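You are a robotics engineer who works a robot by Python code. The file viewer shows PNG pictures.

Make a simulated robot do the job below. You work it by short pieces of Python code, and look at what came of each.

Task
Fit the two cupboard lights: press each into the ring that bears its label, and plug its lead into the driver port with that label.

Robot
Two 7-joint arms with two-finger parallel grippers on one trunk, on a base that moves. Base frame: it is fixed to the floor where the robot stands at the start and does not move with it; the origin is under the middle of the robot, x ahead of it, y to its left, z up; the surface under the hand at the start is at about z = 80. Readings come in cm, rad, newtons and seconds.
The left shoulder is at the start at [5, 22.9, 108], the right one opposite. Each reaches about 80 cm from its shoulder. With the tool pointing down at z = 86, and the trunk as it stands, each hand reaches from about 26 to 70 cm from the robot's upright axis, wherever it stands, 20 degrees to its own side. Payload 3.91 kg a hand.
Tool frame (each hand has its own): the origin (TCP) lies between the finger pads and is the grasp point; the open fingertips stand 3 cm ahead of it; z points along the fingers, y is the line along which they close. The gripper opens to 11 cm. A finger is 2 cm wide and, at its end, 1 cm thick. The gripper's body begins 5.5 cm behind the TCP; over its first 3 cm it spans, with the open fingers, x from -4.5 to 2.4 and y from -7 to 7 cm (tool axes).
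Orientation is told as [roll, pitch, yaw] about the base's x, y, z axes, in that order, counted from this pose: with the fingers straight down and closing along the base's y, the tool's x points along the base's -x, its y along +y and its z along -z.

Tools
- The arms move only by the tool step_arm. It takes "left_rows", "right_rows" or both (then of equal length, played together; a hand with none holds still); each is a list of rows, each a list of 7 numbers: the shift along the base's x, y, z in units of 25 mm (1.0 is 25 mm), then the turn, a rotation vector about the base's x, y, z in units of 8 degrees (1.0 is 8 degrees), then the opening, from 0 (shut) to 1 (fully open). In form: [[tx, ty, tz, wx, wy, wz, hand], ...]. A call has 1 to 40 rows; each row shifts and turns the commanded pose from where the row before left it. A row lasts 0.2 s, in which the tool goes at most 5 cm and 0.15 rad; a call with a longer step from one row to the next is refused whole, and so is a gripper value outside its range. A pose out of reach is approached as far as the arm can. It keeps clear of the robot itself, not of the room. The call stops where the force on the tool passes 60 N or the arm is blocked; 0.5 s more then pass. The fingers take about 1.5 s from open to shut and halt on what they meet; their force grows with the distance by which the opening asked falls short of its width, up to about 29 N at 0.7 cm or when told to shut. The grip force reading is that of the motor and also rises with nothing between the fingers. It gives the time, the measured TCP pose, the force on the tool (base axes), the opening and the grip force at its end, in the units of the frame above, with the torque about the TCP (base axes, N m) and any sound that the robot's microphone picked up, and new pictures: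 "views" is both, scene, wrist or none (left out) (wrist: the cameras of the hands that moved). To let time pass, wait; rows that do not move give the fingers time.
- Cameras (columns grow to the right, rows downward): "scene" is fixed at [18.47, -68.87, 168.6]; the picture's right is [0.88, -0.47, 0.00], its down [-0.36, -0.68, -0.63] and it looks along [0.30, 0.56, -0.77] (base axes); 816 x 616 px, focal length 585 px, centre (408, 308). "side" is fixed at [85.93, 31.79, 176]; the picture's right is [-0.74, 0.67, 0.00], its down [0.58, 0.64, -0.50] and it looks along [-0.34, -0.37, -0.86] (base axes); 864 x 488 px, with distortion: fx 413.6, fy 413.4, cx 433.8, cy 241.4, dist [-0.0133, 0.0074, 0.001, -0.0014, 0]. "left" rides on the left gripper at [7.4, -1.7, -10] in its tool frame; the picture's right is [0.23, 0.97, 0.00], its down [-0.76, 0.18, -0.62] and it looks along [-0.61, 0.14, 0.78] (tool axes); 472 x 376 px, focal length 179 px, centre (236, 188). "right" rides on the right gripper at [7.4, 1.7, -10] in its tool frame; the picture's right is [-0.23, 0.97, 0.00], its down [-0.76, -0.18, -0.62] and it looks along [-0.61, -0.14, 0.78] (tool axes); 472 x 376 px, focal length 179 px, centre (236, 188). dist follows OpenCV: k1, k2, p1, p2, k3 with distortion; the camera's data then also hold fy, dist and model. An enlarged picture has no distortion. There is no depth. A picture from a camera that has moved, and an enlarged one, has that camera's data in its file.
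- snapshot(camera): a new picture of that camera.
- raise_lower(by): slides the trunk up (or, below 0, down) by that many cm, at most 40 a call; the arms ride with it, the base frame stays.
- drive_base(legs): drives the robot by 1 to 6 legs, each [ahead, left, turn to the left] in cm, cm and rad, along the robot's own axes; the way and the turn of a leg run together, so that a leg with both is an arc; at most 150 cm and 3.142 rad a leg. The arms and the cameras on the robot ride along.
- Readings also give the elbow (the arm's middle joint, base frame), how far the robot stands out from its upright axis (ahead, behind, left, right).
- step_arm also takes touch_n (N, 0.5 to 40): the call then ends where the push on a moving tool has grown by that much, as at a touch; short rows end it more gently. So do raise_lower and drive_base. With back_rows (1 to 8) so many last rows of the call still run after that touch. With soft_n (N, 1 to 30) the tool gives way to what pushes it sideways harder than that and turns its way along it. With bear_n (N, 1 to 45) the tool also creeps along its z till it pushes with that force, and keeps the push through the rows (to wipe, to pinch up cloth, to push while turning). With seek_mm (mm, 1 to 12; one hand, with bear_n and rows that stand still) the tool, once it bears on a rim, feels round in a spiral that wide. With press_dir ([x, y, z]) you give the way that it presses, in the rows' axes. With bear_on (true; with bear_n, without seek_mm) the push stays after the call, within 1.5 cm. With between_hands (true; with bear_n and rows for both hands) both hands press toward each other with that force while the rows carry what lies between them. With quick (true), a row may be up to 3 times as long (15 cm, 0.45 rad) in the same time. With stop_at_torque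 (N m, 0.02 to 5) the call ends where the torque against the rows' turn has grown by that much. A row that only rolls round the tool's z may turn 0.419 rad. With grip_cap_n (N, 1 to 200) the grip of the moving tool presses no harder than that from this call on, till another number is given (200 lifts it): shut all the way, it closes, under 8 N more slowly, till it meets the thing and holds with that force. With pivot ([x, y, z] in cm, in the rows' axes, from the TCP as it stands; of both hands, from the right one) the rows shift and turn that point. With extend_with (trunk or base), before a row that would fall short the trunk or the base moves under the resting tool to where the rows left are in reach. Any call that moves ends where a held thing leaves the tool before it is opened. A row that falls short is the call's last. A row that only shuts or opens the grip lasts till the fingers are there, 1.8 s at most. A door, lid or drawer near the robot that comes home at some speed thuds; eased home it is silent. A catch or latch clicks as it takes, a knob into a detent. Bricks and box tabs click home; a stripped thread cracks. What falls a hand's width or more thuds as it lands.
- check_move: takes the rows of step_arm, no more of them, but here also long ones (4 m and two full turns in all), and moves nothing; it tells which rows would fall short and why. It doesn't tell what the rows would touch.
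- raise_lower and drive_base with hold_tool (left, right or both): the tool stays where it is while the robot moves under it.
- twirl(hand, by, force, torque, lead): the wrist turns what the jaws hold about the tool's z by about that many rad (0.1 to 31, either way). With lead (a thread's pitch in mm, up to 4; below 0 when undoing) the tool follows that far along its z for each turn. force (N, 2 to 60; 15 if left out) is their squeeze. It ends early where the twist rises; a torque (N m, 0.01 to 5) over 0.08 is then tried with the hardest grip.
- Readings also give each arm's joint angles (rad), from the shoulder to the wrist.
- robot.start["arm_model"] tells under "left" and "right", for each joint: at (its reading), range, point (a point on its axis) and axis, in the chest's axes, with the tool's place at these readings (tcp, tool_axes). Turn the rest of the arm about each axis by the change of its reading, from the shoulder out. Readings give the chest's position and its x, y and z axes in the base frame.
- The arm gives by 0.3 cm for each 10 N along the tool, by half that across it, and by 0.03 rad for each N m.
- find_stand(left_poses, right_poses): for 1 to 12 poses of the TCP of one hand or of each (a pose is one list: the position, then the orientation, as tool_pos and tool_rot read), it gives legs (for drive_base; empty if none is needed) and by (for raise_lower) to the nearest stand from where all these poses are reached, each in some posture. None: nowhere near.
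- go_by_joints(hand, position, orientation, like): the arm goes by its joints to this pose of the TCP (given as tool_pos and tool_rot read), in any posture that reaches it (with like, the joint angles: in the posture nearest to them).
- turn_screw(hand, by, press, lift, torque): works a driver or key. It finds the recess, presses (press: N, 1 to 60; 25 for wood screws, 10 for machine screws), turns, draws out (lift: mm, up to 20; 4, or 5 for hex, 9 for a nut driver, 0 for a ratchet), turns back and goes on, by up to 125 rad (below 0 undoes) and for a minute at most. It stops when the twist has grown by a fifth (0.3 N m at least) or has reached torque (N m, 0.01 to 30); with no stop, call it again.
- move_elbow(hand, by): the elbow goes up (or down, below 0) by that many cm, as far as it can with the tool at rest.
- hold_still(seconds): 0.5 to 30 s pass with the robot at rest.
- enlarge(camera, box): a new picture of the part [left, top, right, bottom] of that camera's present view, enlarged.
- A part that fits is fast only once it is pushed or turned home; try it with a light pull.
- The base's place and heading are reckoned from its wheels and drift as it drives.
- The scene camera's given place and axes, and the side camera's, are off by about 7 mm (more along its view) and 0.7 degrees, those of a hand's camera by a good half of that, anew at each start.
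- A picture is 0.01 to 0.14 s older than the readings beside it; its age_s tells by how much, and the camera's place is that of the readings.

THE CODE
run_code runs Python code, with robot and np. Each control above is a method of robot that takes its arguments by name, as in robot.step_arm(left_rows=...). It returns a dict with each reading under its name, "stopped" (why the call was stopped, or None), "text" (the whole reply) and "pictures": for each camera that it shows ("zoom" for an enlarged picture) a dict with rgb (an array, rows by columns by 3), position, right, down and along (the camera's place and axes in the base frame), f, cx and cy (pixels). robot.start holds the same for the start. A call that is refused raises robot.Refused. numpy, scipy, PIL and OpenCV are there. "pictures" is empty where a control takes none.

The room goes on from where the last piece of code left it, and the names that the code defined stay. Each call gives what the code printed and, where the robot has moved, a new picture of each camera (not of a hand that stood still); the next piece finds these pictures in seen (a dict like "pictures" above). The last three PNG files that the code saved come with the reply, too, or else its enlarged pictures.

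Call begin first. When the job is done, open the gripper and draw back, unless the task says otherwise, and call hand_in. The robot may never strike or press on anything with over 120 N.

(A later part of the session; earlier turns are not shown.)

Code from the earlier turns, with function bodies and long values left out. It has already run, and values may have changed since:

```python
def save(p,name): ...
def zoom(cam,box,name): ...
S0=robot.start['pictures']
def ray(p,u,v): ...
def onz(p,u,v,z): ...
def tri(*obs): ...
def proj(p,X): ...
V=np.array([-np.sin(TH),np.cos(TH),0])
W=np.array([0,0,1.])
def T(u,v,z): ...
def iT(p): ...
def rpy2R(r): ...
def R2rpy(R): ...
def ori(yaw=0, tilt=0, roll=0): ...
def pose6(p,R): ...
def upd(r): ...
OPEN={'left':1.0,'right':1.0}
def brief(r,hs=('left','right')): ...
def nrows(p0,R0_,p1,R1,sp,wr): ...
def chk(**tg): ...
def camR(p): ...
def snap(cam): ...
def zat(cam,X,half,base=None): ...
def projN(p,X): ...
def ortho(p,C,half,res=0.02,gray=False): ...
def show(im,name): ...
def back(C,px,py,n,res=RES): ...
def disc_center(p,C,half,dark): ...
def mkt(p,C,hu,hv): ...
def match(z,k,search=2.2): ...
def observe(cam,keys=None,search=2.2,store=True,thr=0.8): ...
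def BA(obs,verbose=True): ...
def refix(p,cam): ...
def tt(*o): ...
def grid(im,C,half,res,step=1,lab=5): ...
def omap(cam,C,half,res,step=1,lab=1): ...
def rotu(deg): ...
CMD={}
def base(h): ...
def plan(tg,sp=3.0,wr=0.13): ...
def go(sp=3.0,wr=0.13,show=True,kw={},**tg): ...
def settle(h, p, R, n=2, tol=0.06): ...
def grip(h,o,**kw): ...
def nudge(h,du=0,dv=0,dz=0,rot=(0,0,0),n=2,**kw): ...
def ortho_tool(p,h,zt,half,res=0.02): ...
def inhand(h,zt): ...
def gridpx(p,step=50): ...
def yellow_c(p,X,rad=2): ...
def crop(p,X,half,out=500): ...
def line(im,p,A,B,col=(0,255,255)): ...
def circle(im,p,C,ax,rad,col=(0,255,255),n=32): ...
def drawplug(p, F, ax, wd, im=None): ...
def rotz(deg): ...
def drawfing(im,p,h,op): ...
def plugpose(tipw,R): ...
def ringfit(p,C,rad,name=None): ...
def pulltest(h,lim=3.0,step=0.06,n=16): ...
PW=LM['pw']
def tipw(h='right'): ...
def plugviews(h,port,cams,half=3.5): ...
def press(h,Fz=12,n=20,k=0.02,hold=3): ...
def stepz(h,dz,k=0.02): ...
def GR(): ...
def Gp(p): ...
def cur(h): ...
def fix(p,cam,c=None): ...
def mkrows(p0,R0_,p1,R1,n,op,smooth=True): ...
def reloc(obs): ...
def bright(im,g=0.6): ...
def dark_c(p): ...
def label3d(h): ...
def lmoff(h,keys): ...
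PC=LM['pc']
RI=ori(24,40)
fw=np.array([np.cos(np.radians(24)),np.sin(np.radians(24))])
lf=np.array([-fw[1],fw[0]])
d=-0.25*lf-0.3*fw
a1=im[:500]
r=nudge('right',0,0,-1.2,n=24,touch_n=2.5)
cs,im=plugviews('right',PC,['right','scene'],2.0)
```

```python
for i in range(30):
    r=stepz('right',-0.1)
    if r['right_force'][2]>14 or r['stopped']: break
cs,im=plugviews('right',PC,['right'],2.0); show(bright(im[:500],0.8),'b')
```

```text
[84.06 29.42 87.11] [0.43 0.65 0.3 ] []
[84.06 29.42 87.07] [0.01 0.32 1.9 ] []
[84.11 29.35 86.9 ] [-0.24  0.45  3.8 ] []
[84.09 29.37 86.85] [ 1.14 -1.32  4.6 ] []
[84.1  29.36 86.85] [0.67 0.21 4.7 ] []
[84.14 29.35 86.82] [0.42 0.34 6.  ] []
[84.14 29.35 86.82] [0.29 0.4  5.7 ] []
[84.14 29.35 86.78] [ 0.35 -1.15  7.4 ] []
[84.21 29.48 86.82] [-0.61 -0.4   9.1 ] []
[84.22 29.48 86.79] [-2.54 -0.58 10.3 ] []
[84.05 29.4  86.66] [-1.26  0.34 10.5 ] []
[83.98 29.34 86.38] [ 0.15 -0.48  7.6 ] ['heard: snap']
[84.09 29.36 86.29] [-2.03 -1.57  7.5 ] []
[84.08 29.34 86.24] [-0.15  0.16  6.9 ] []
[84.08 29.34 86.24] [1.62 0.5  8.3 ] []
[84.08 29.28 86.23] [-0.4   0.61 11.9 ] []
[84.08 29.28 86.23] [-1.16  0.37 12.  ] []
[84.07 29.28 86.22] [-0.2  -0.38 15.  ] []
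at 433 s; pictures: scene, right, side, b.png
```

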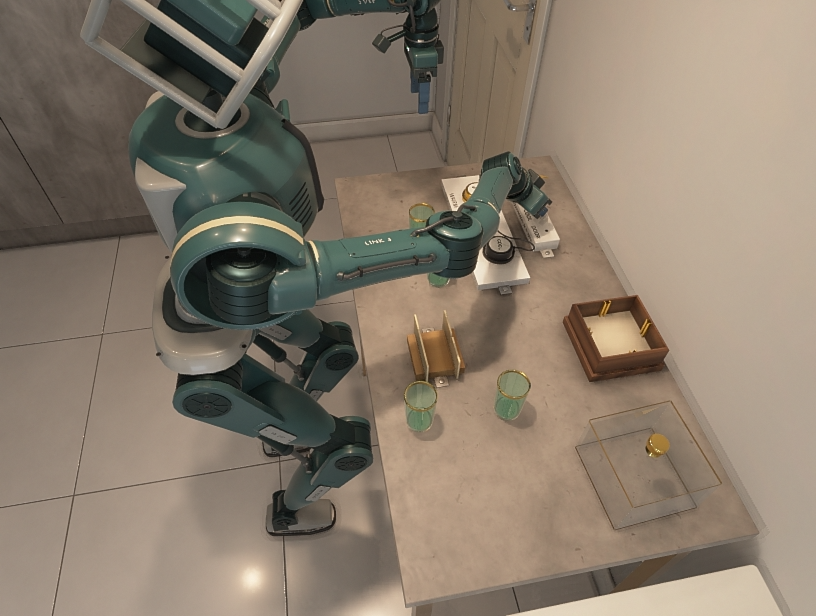

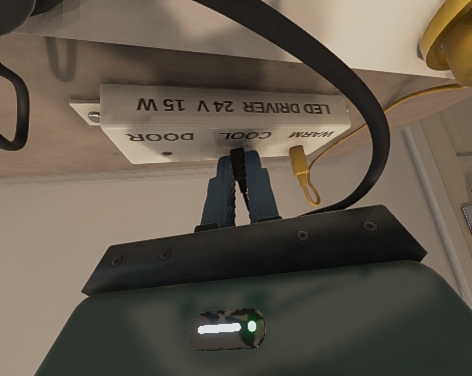

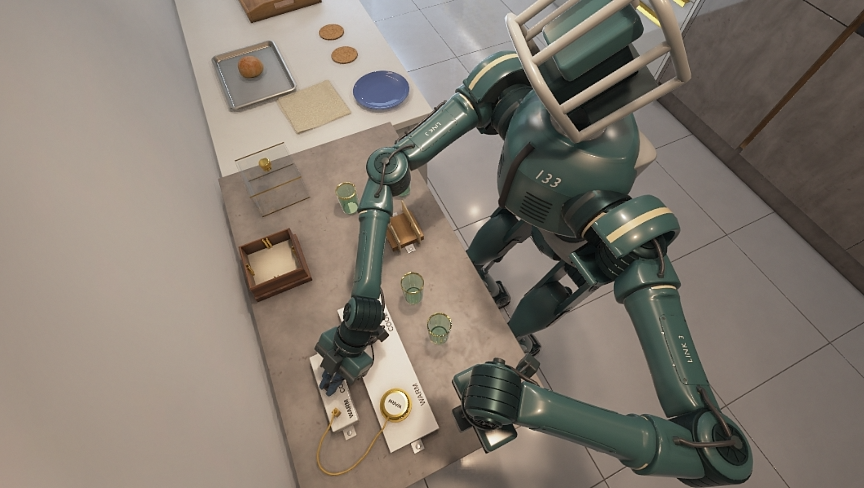

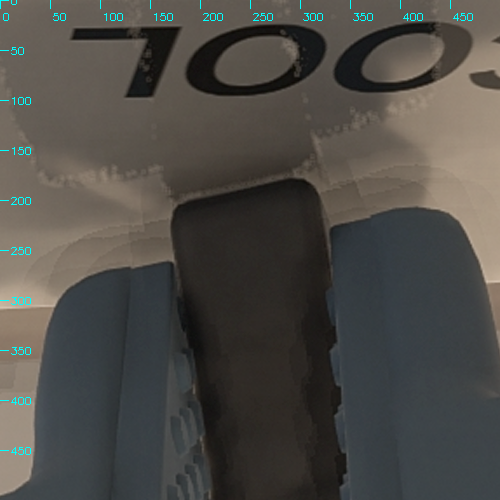

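```python
for i in range(16):
    r=stepz('right',0.08)
    if r['right_force'][2]<2.2: break
grip('right',0.2); CMD.clear()
P_,R_=cur('right'); ims=[]
for s in (3,6):
    r=go(right=(P_-s*R_[:,2],R_),sp=0.5,kw=dict(touch_n=3))
    ims.append(bright(zat('side',T(81,28,87),9)['rgb'],0.8))
    if r['stopped']: break
show(np.concatenate(ims,0),'a'); show(bright(zat('scene',T(81,28,87),9)['rgb'],0.8),'b')
```

```text
[84.07 29.28 86.22] [-0.63  0.33 14.1 ] []
[84.08 29.28 86.23] [-0.13 -0.25 11.9 ] []
[84.08 29.28 86.23] [-0.07 -0.13 10.3 ] []
[84.08 29.28 86.23] [ 0.37 -0.51 10.2 ] []
[84.08 29.28 86.23] [2.11 0.97 8.7 ] []
[84.08 29.28 86.23] [1.45 1.08 8.2 ] []
[84.09 29.28 86.23] [0.73 1.38 6.2 ] []
[84.09 29.3  86.24] [-0.37 -1.16  5.5 ] []
[84.1  29.3  86.24] [ 0.35 -0.1   3.6 ] []
[84.1  29.29 86.24] [1.59 1.96 2.8 ] []
[84.12 29.28 86.25] [-0.72  1.98  0.7 ] []
t=443.8 stopped=None
 right uvz=[84.24 29.27 86.26] zdir=[ 0.58  0.26 -0.77] F=[-0.1   1.01  0.5 ] M=[-0.   -0.02  0.04] open=2.18 gf=0.1 q=[ 1.4  -0.16 -1.76  0.86 -2.14  0.82 -2.25]
 chest=[ 21.86  15.8  113.44]
 right joints allow a turn about the tool's z of: [5.585, -0.873] | stops so far: 1
t=446.1 stopped=None
 right uvz=[82.45 28.51 88.74] zdir=[ 0.59  0.26 -0.77] F=[0.39 0.43 0.3 ] M=[ 0.02 -0.02  0.04] open=2.18 gf=0.1 q=[ 1.45 -0.08 -1.76  1.05 -2.17  0.89 -2.15]
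 chest=[ 21.86  15.8  113.44]
 right joints allow a turn about the tool's z of: [5.585, -1.047] | stops so far: 1
t=448.4 stopped=None
 right uvz=[80.8  27.93 90.96] zdir=[ 0.58  0.26 -0.77] F=[ 0.08 -0.6   0.4 ] M=[ 0.03 -0.    0.01] open=2.18 gf=0.0 q=[ 1.51 -0.02 -1.75  1.2  -2.18  0.96 -2.08]
 chest=[ 21.86  15.79 113.44]
 right joints allow a turn about the tool's z of: [5.585, -1.047] | stops so far: 1
at 448 s; pictures: scene, right, side, a.png, b.png
```

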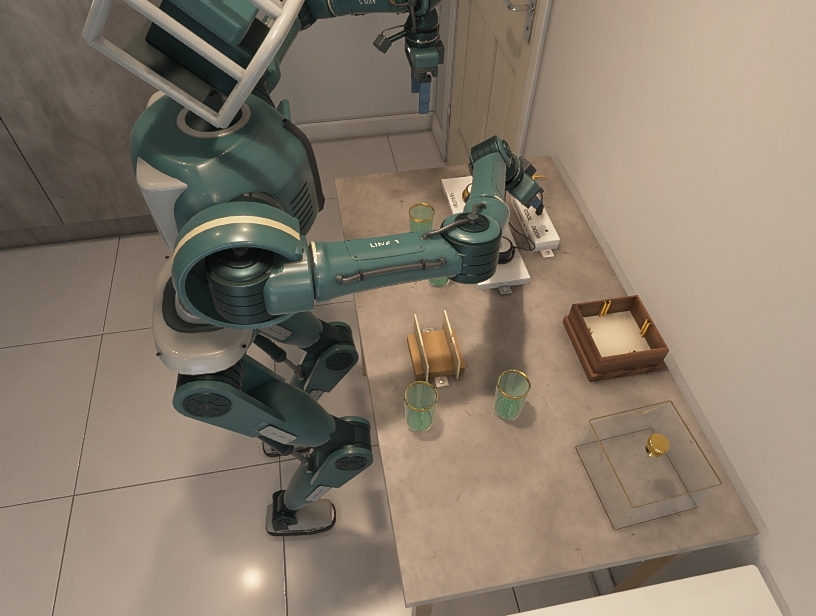

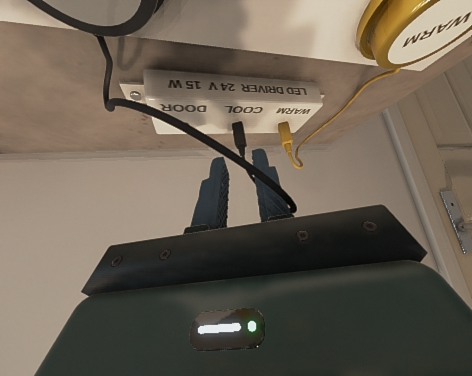

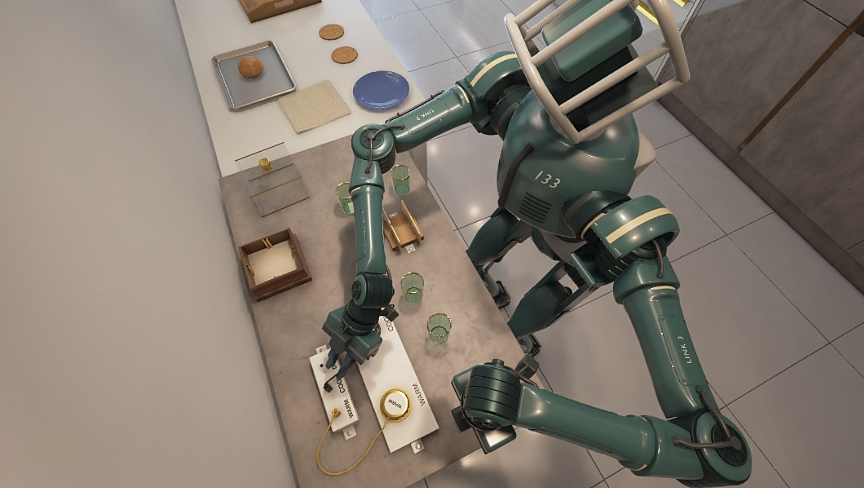

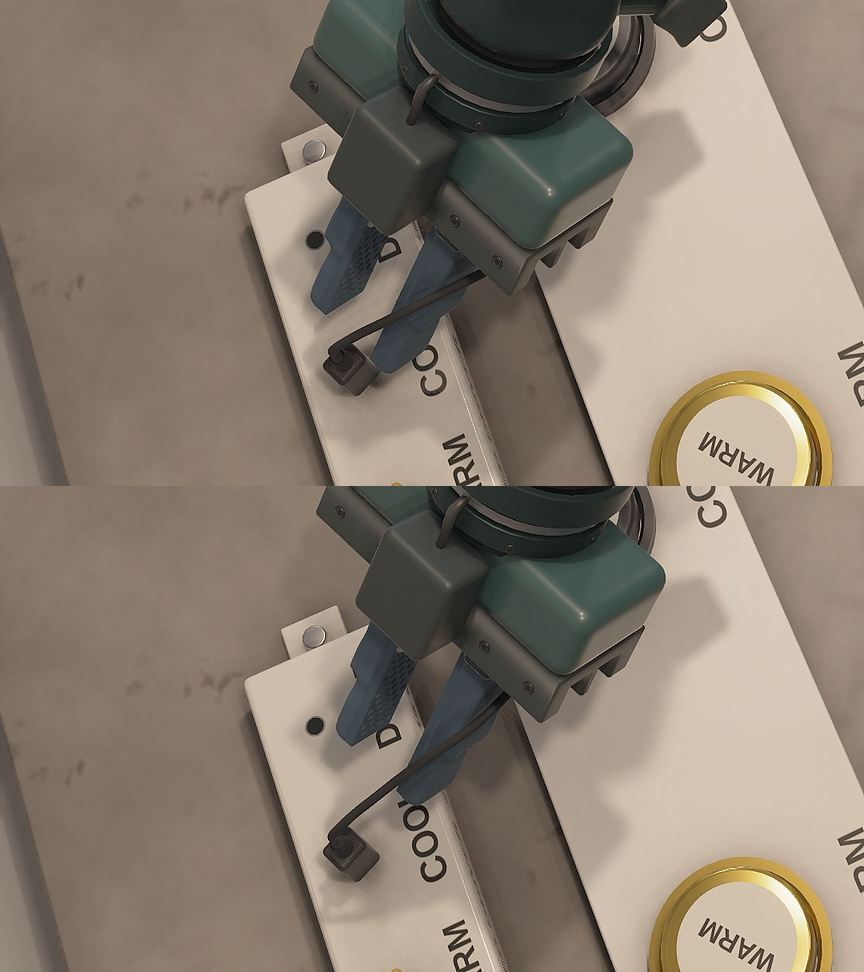

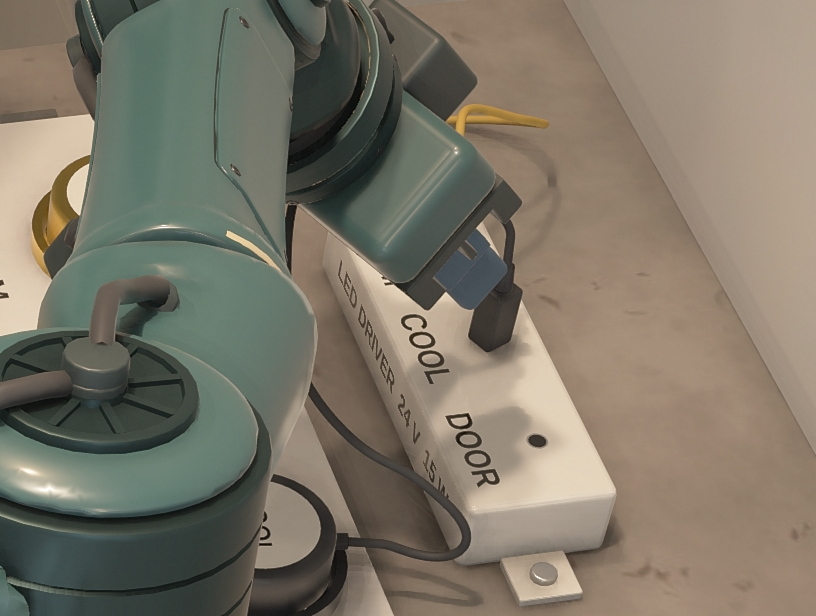

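```python
ims=[]
for s,l in ((8,2.5),(11,5)):
    r=go(right=(P_-s*R_[:,2]-l*R_[:,1],R_),sp=0.5,kw=dict(touch_n=2.5))
    ims.append(bright(zat('side',T(79,26,88),10)['rgb'],0.8))
    if r['stopped']: break
show(np.concatenate(ims,0),'a')
```

```text
t=450.8 stopped=None
 right uvz=[80.47 24.95 92.42] zdir=[ 0.58  0.26 -0.77] F=[ 0.01  0.63 -0.3 ] M=[-0.03  0.01  0.03] open=2.18 gf=0.0 q=[ 1.54  0.08 -1.74  1.32 -2.16  0.98 -2.08]
 chest=[ 21.86  15.79 113.44]
 right joints allow a turn about the tool's z of: [5.585, -1.047] | stops so far: 1
t=453.9 stopped=None
 right uvz=[79.74 21.82 94.64] zdir=[ 0.58  0.26 -0.77] F=[-0.48 -0.46  0.4 ] M=[-0.    0.01  0.  ] open=2.18 gf=0.1 q=[ 1.59  0.19 -1.72  1.46 -2.15  1.01 -2.07]
 chest=[ 21.86  15.8  113.44]
 right joints allow a turn about the tool's z of: [5.76, -1.047] | stops so far: 1
at 454 s; pictures: scene, right, side, a.png
```

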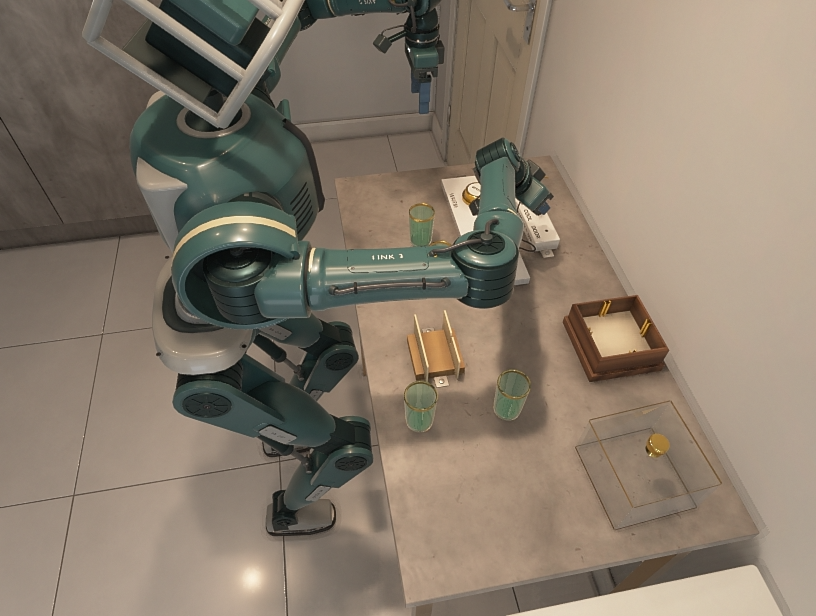

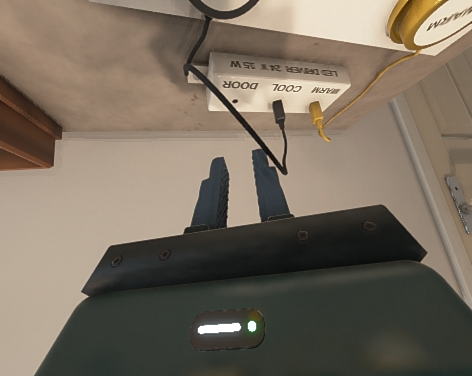

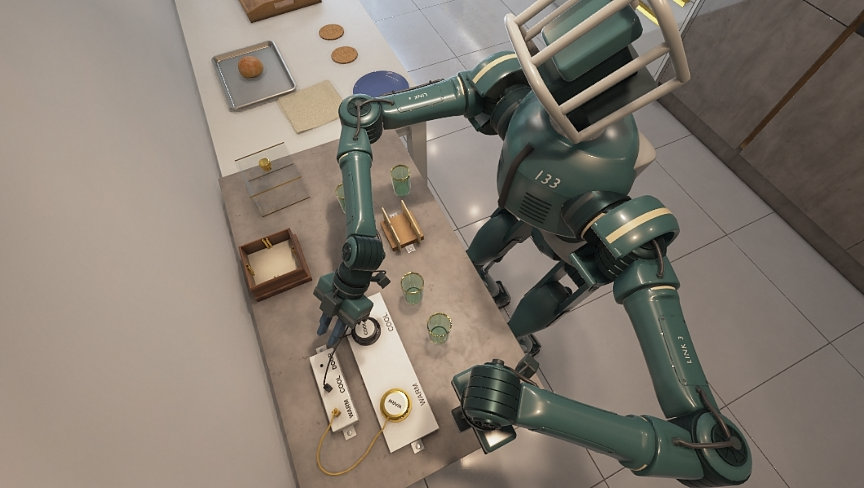

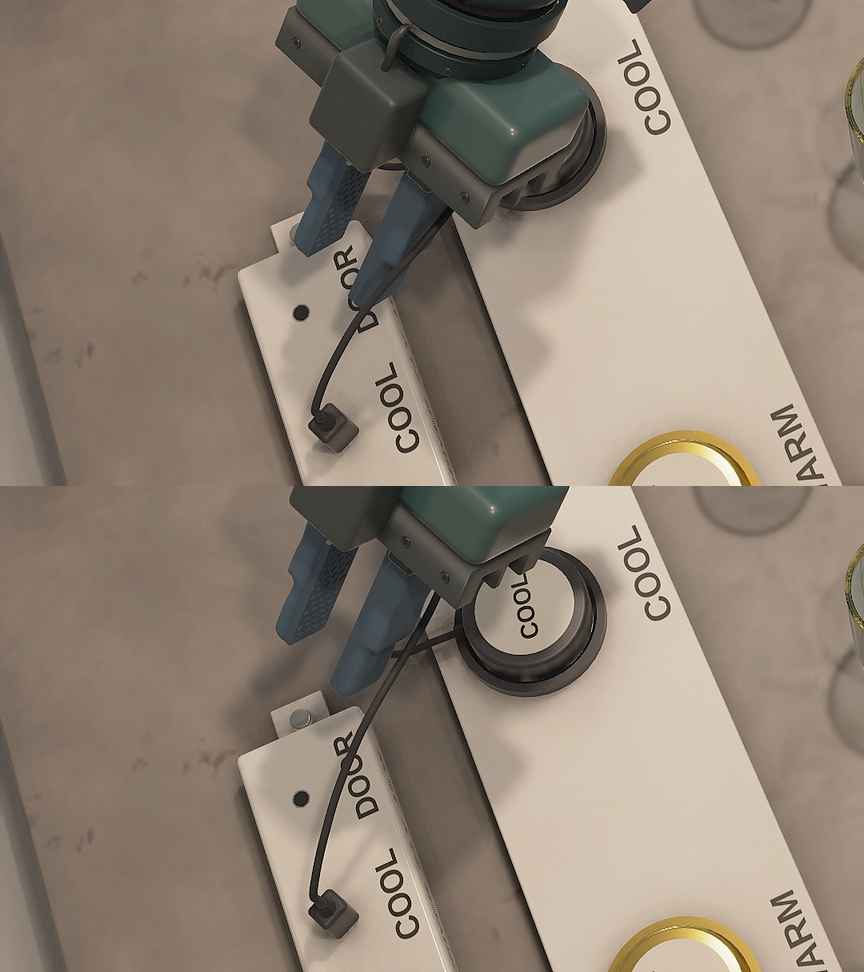

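```python
P2,R2_=cur('right')
r=go(right=(P2+T(0.5,-1.5,5),R2_),sp=0.5,kw=dict(touch_n=2.5))
a1=bright(zat('side',T(79,24,88),12)['rgb'],0.8)
show(np.concatenate([a1],0),'a')
```

```text
t=457.5 stopped=None
 right uvz=[80.11 20.3  99.51] zdir=[ 0.58  0.26 -0.77] F=[0.16 0.15 0.  ] M=[0.   0.03 0.  ] open=2.18 gf=0.1 q=[ 1.67  0.24 -1.67  1.49 -2.04  1.06 -2.14]
 chest=[ 21.86  15.8  113.44]
 right joints allow a turn about the tool's z of: [5.76, -0.873] | stops so far: 1
at 458 s; pictures: scene, right, side, a.png
```

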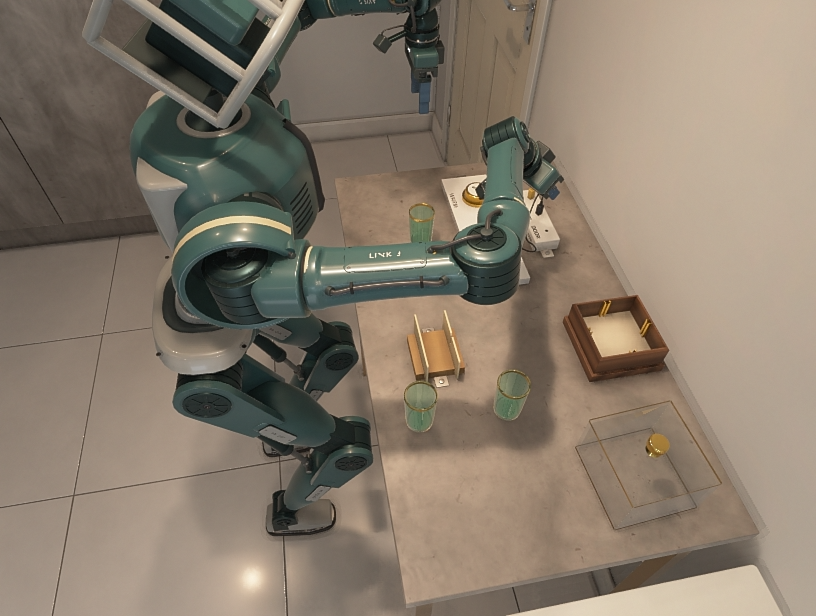

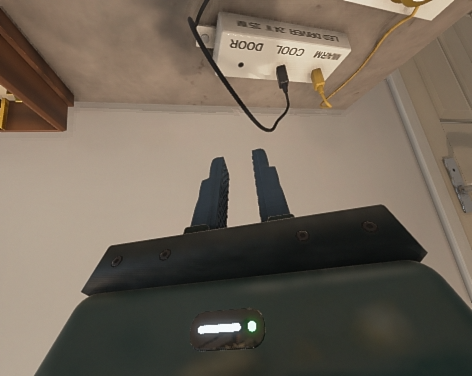

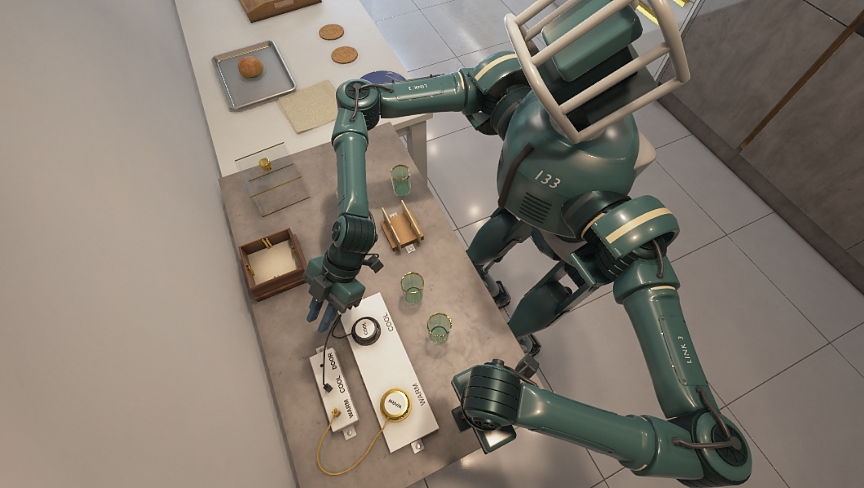

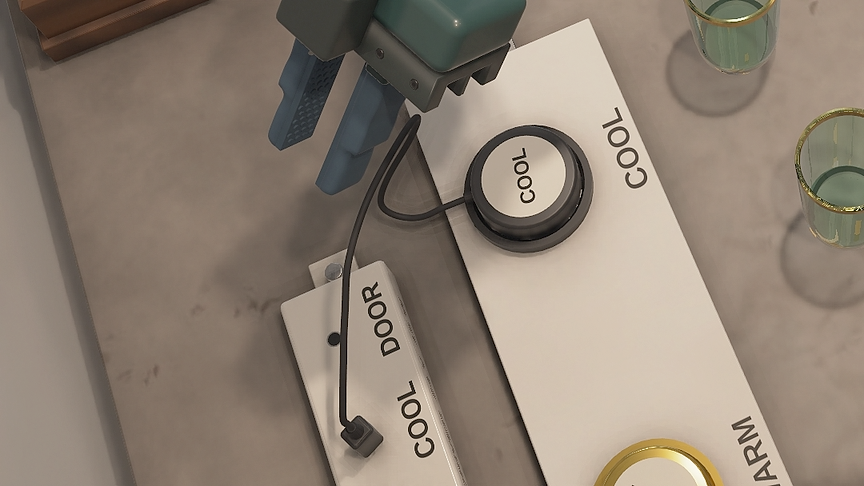

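```python
r=go(right=(T(76,14,108),ori(20,30)),sp=1.5)
OPEN['right']=1.0; OPEN['left']=1.0
r=upd(robot.hold_still(seconds=3))
rows=[]
for port,yaw in((PW,26),(PC,24)):
    cs=[crop(zat(k,port+W*1.6,4),port+W*1.6,3.2,400) for k in('right','scene','side')]
    rows.append(np.concatenate([drawplug(x,port,-W,rotz(yaw)@V) if x['cam']!='right' else x['rgb'] for x in cs],1))
show(bright(np.concatenate(rows,0),0.75),'a')
r=upd(robot.raise_lower(by=8)); CMD.clear()
r=go(right=(T(50,-26,114),ori(-12,3)),left=(T(54,52,114),ori(0)))
r=upd(robot.hold_still(seconds=3)); brief(r)
show(zat('scene',T(78,30,84),15)['rgb'],'b')
now=snap('side')['rgb']; show(np.concatenate([np.asarray(S0['side']['rgb'])[:,180:580],np.asarray(now)[:,180:580]],1),'c')
```

```text
t=460.2 stopped=None
 right uvz=[ 75.9   13.86 108.1 ] zdir=[ 0.47  0.17 -0.86] F=[-0.66  0.11  0.  ] M=[0.02 0.01 0.02] open=2.18 gf=0.1 q=[ 1.84  0.39 -1.57  1.62 -1.74  1.34 -2.21]
 chest=[ 21.86  15.79 113.44]
 right joints allow a turn about the tool's z of: [5.585, -0.698] | stops so far: 1
t=470.0 stopped=None
 right uvz=[ 49.96 -26.12 114.11] zdir=[ 0.05 -0.01 -1.  ] F=[0.81 1.09 0.4 ] M=[-0.03  0.03  0.01] open=10.95 gf=0.1 q=[ 1.9   1.72 -1.42  2.2  -1.35  1.95 -2.42]
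 left uvz=[ 53.86  51.94 113.98] zdir=[ 0. -0. -1.] F=[-0.13  0.07 -0.5 ] M=[-0.03  0.01  0.  ] open=10.96 gf=0.0 q=[ 1.74  1.47 -1.31  2.16 -1.31  1.9  -2.42]
 chest=[ 21.91  15.82 121.33]
 left joints allow a turn about the tool's z of: [0.524, -5.411] | right joints allow a turn about the tool's z of: [5.411, -0.524] | stops so far: 1
t=473.0 stopped=None
 left uvz=[ 53.87  51.93 113.98] zdir=[ 0. -0. -1.] F=[-0.18  0.57  0.4 ] M=[-0.01 -0.03 -0.02] open=10.96 gf=0.1 q=[ 1.74  1.47 -1.31  2.16 -1.31  1.9  -2.42]
 right uvz=[ 49.97 -26.11 114.1 ] zdir=[ 0.05 -0.01 -1.  ] F=[0.  0.  0.3] M=[ 0.01 -0.01 -0.02] open=10.95 gf=0.0 q=[ 1.9   1.72 -1.42  2.2  -1.35  1.95 -2.42]
 chest=[ 21.92  15.81 121.33]
 stops so far: 1
at 473 s; pictures: scene, right, left, side, a.png, b.png, c.png
```

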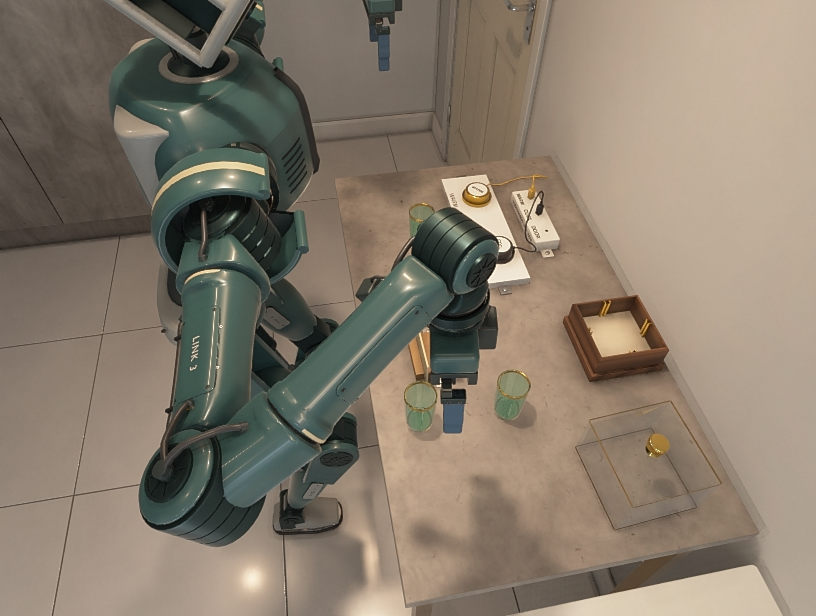

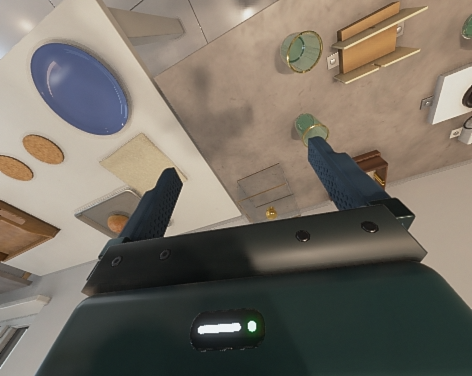

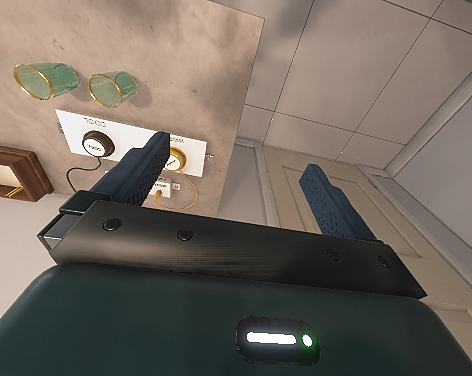

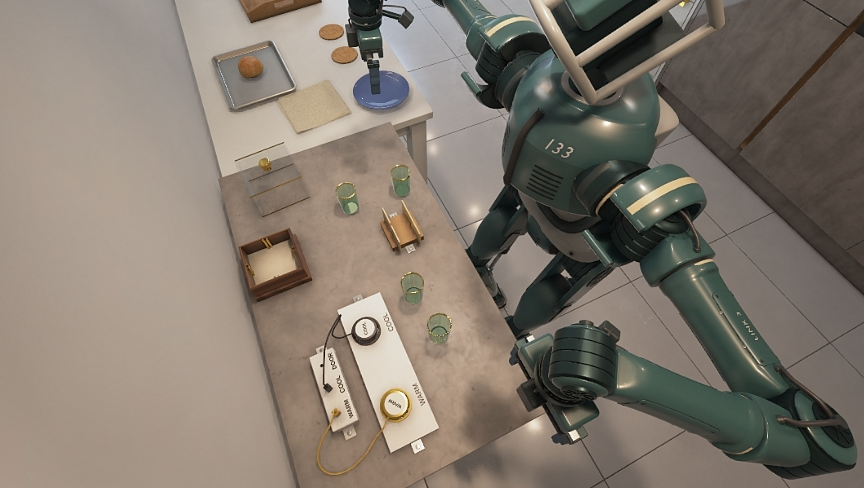

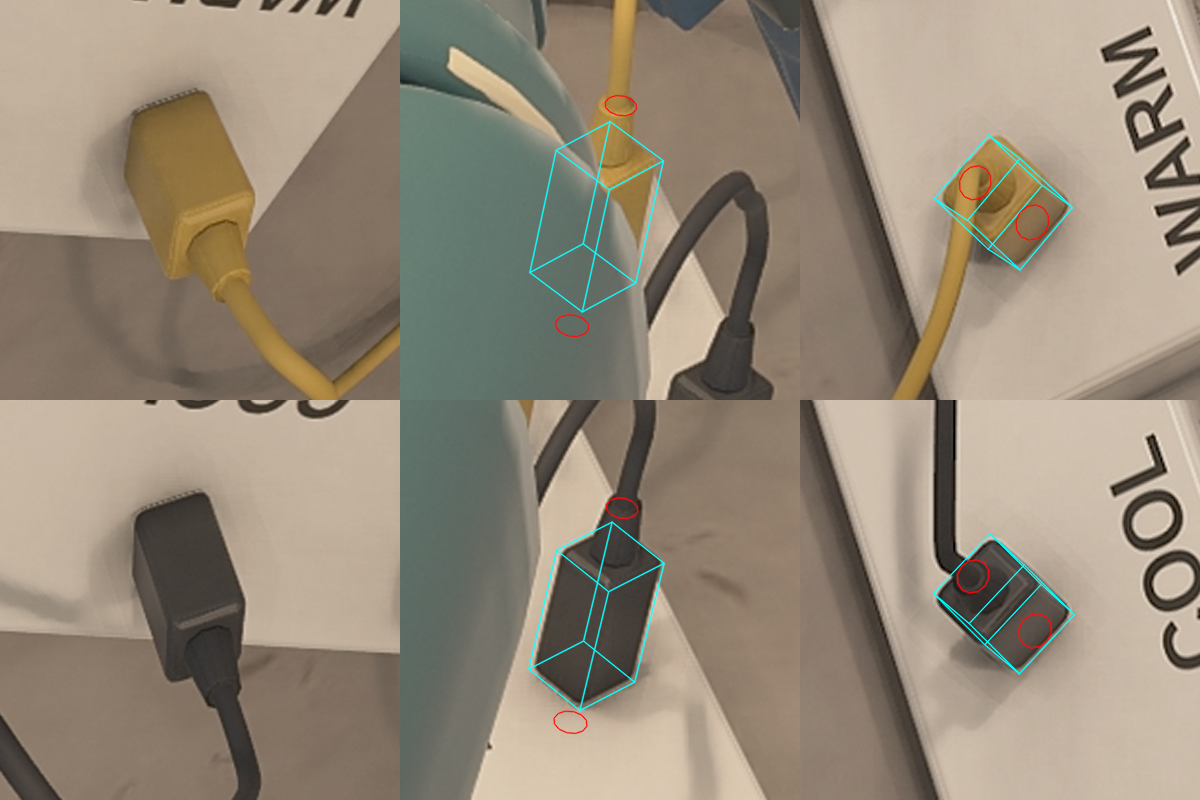

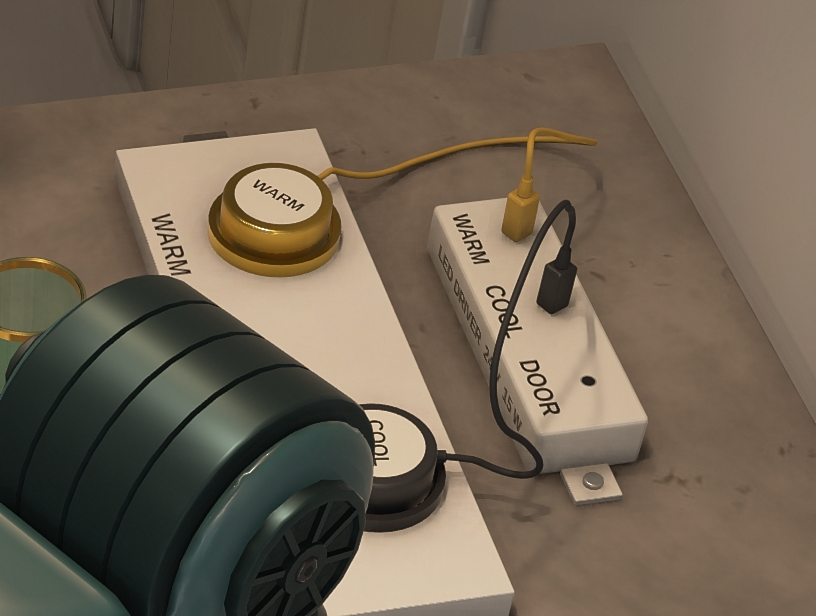

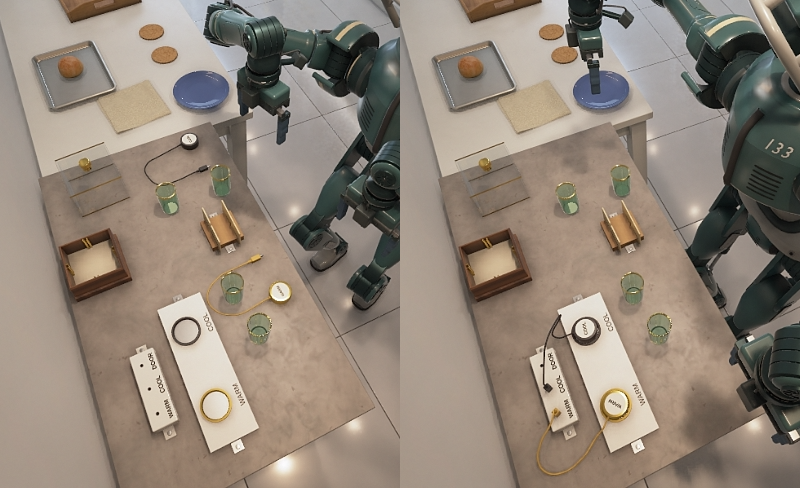

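Request:
hand_in()

```text
Handed in.
```

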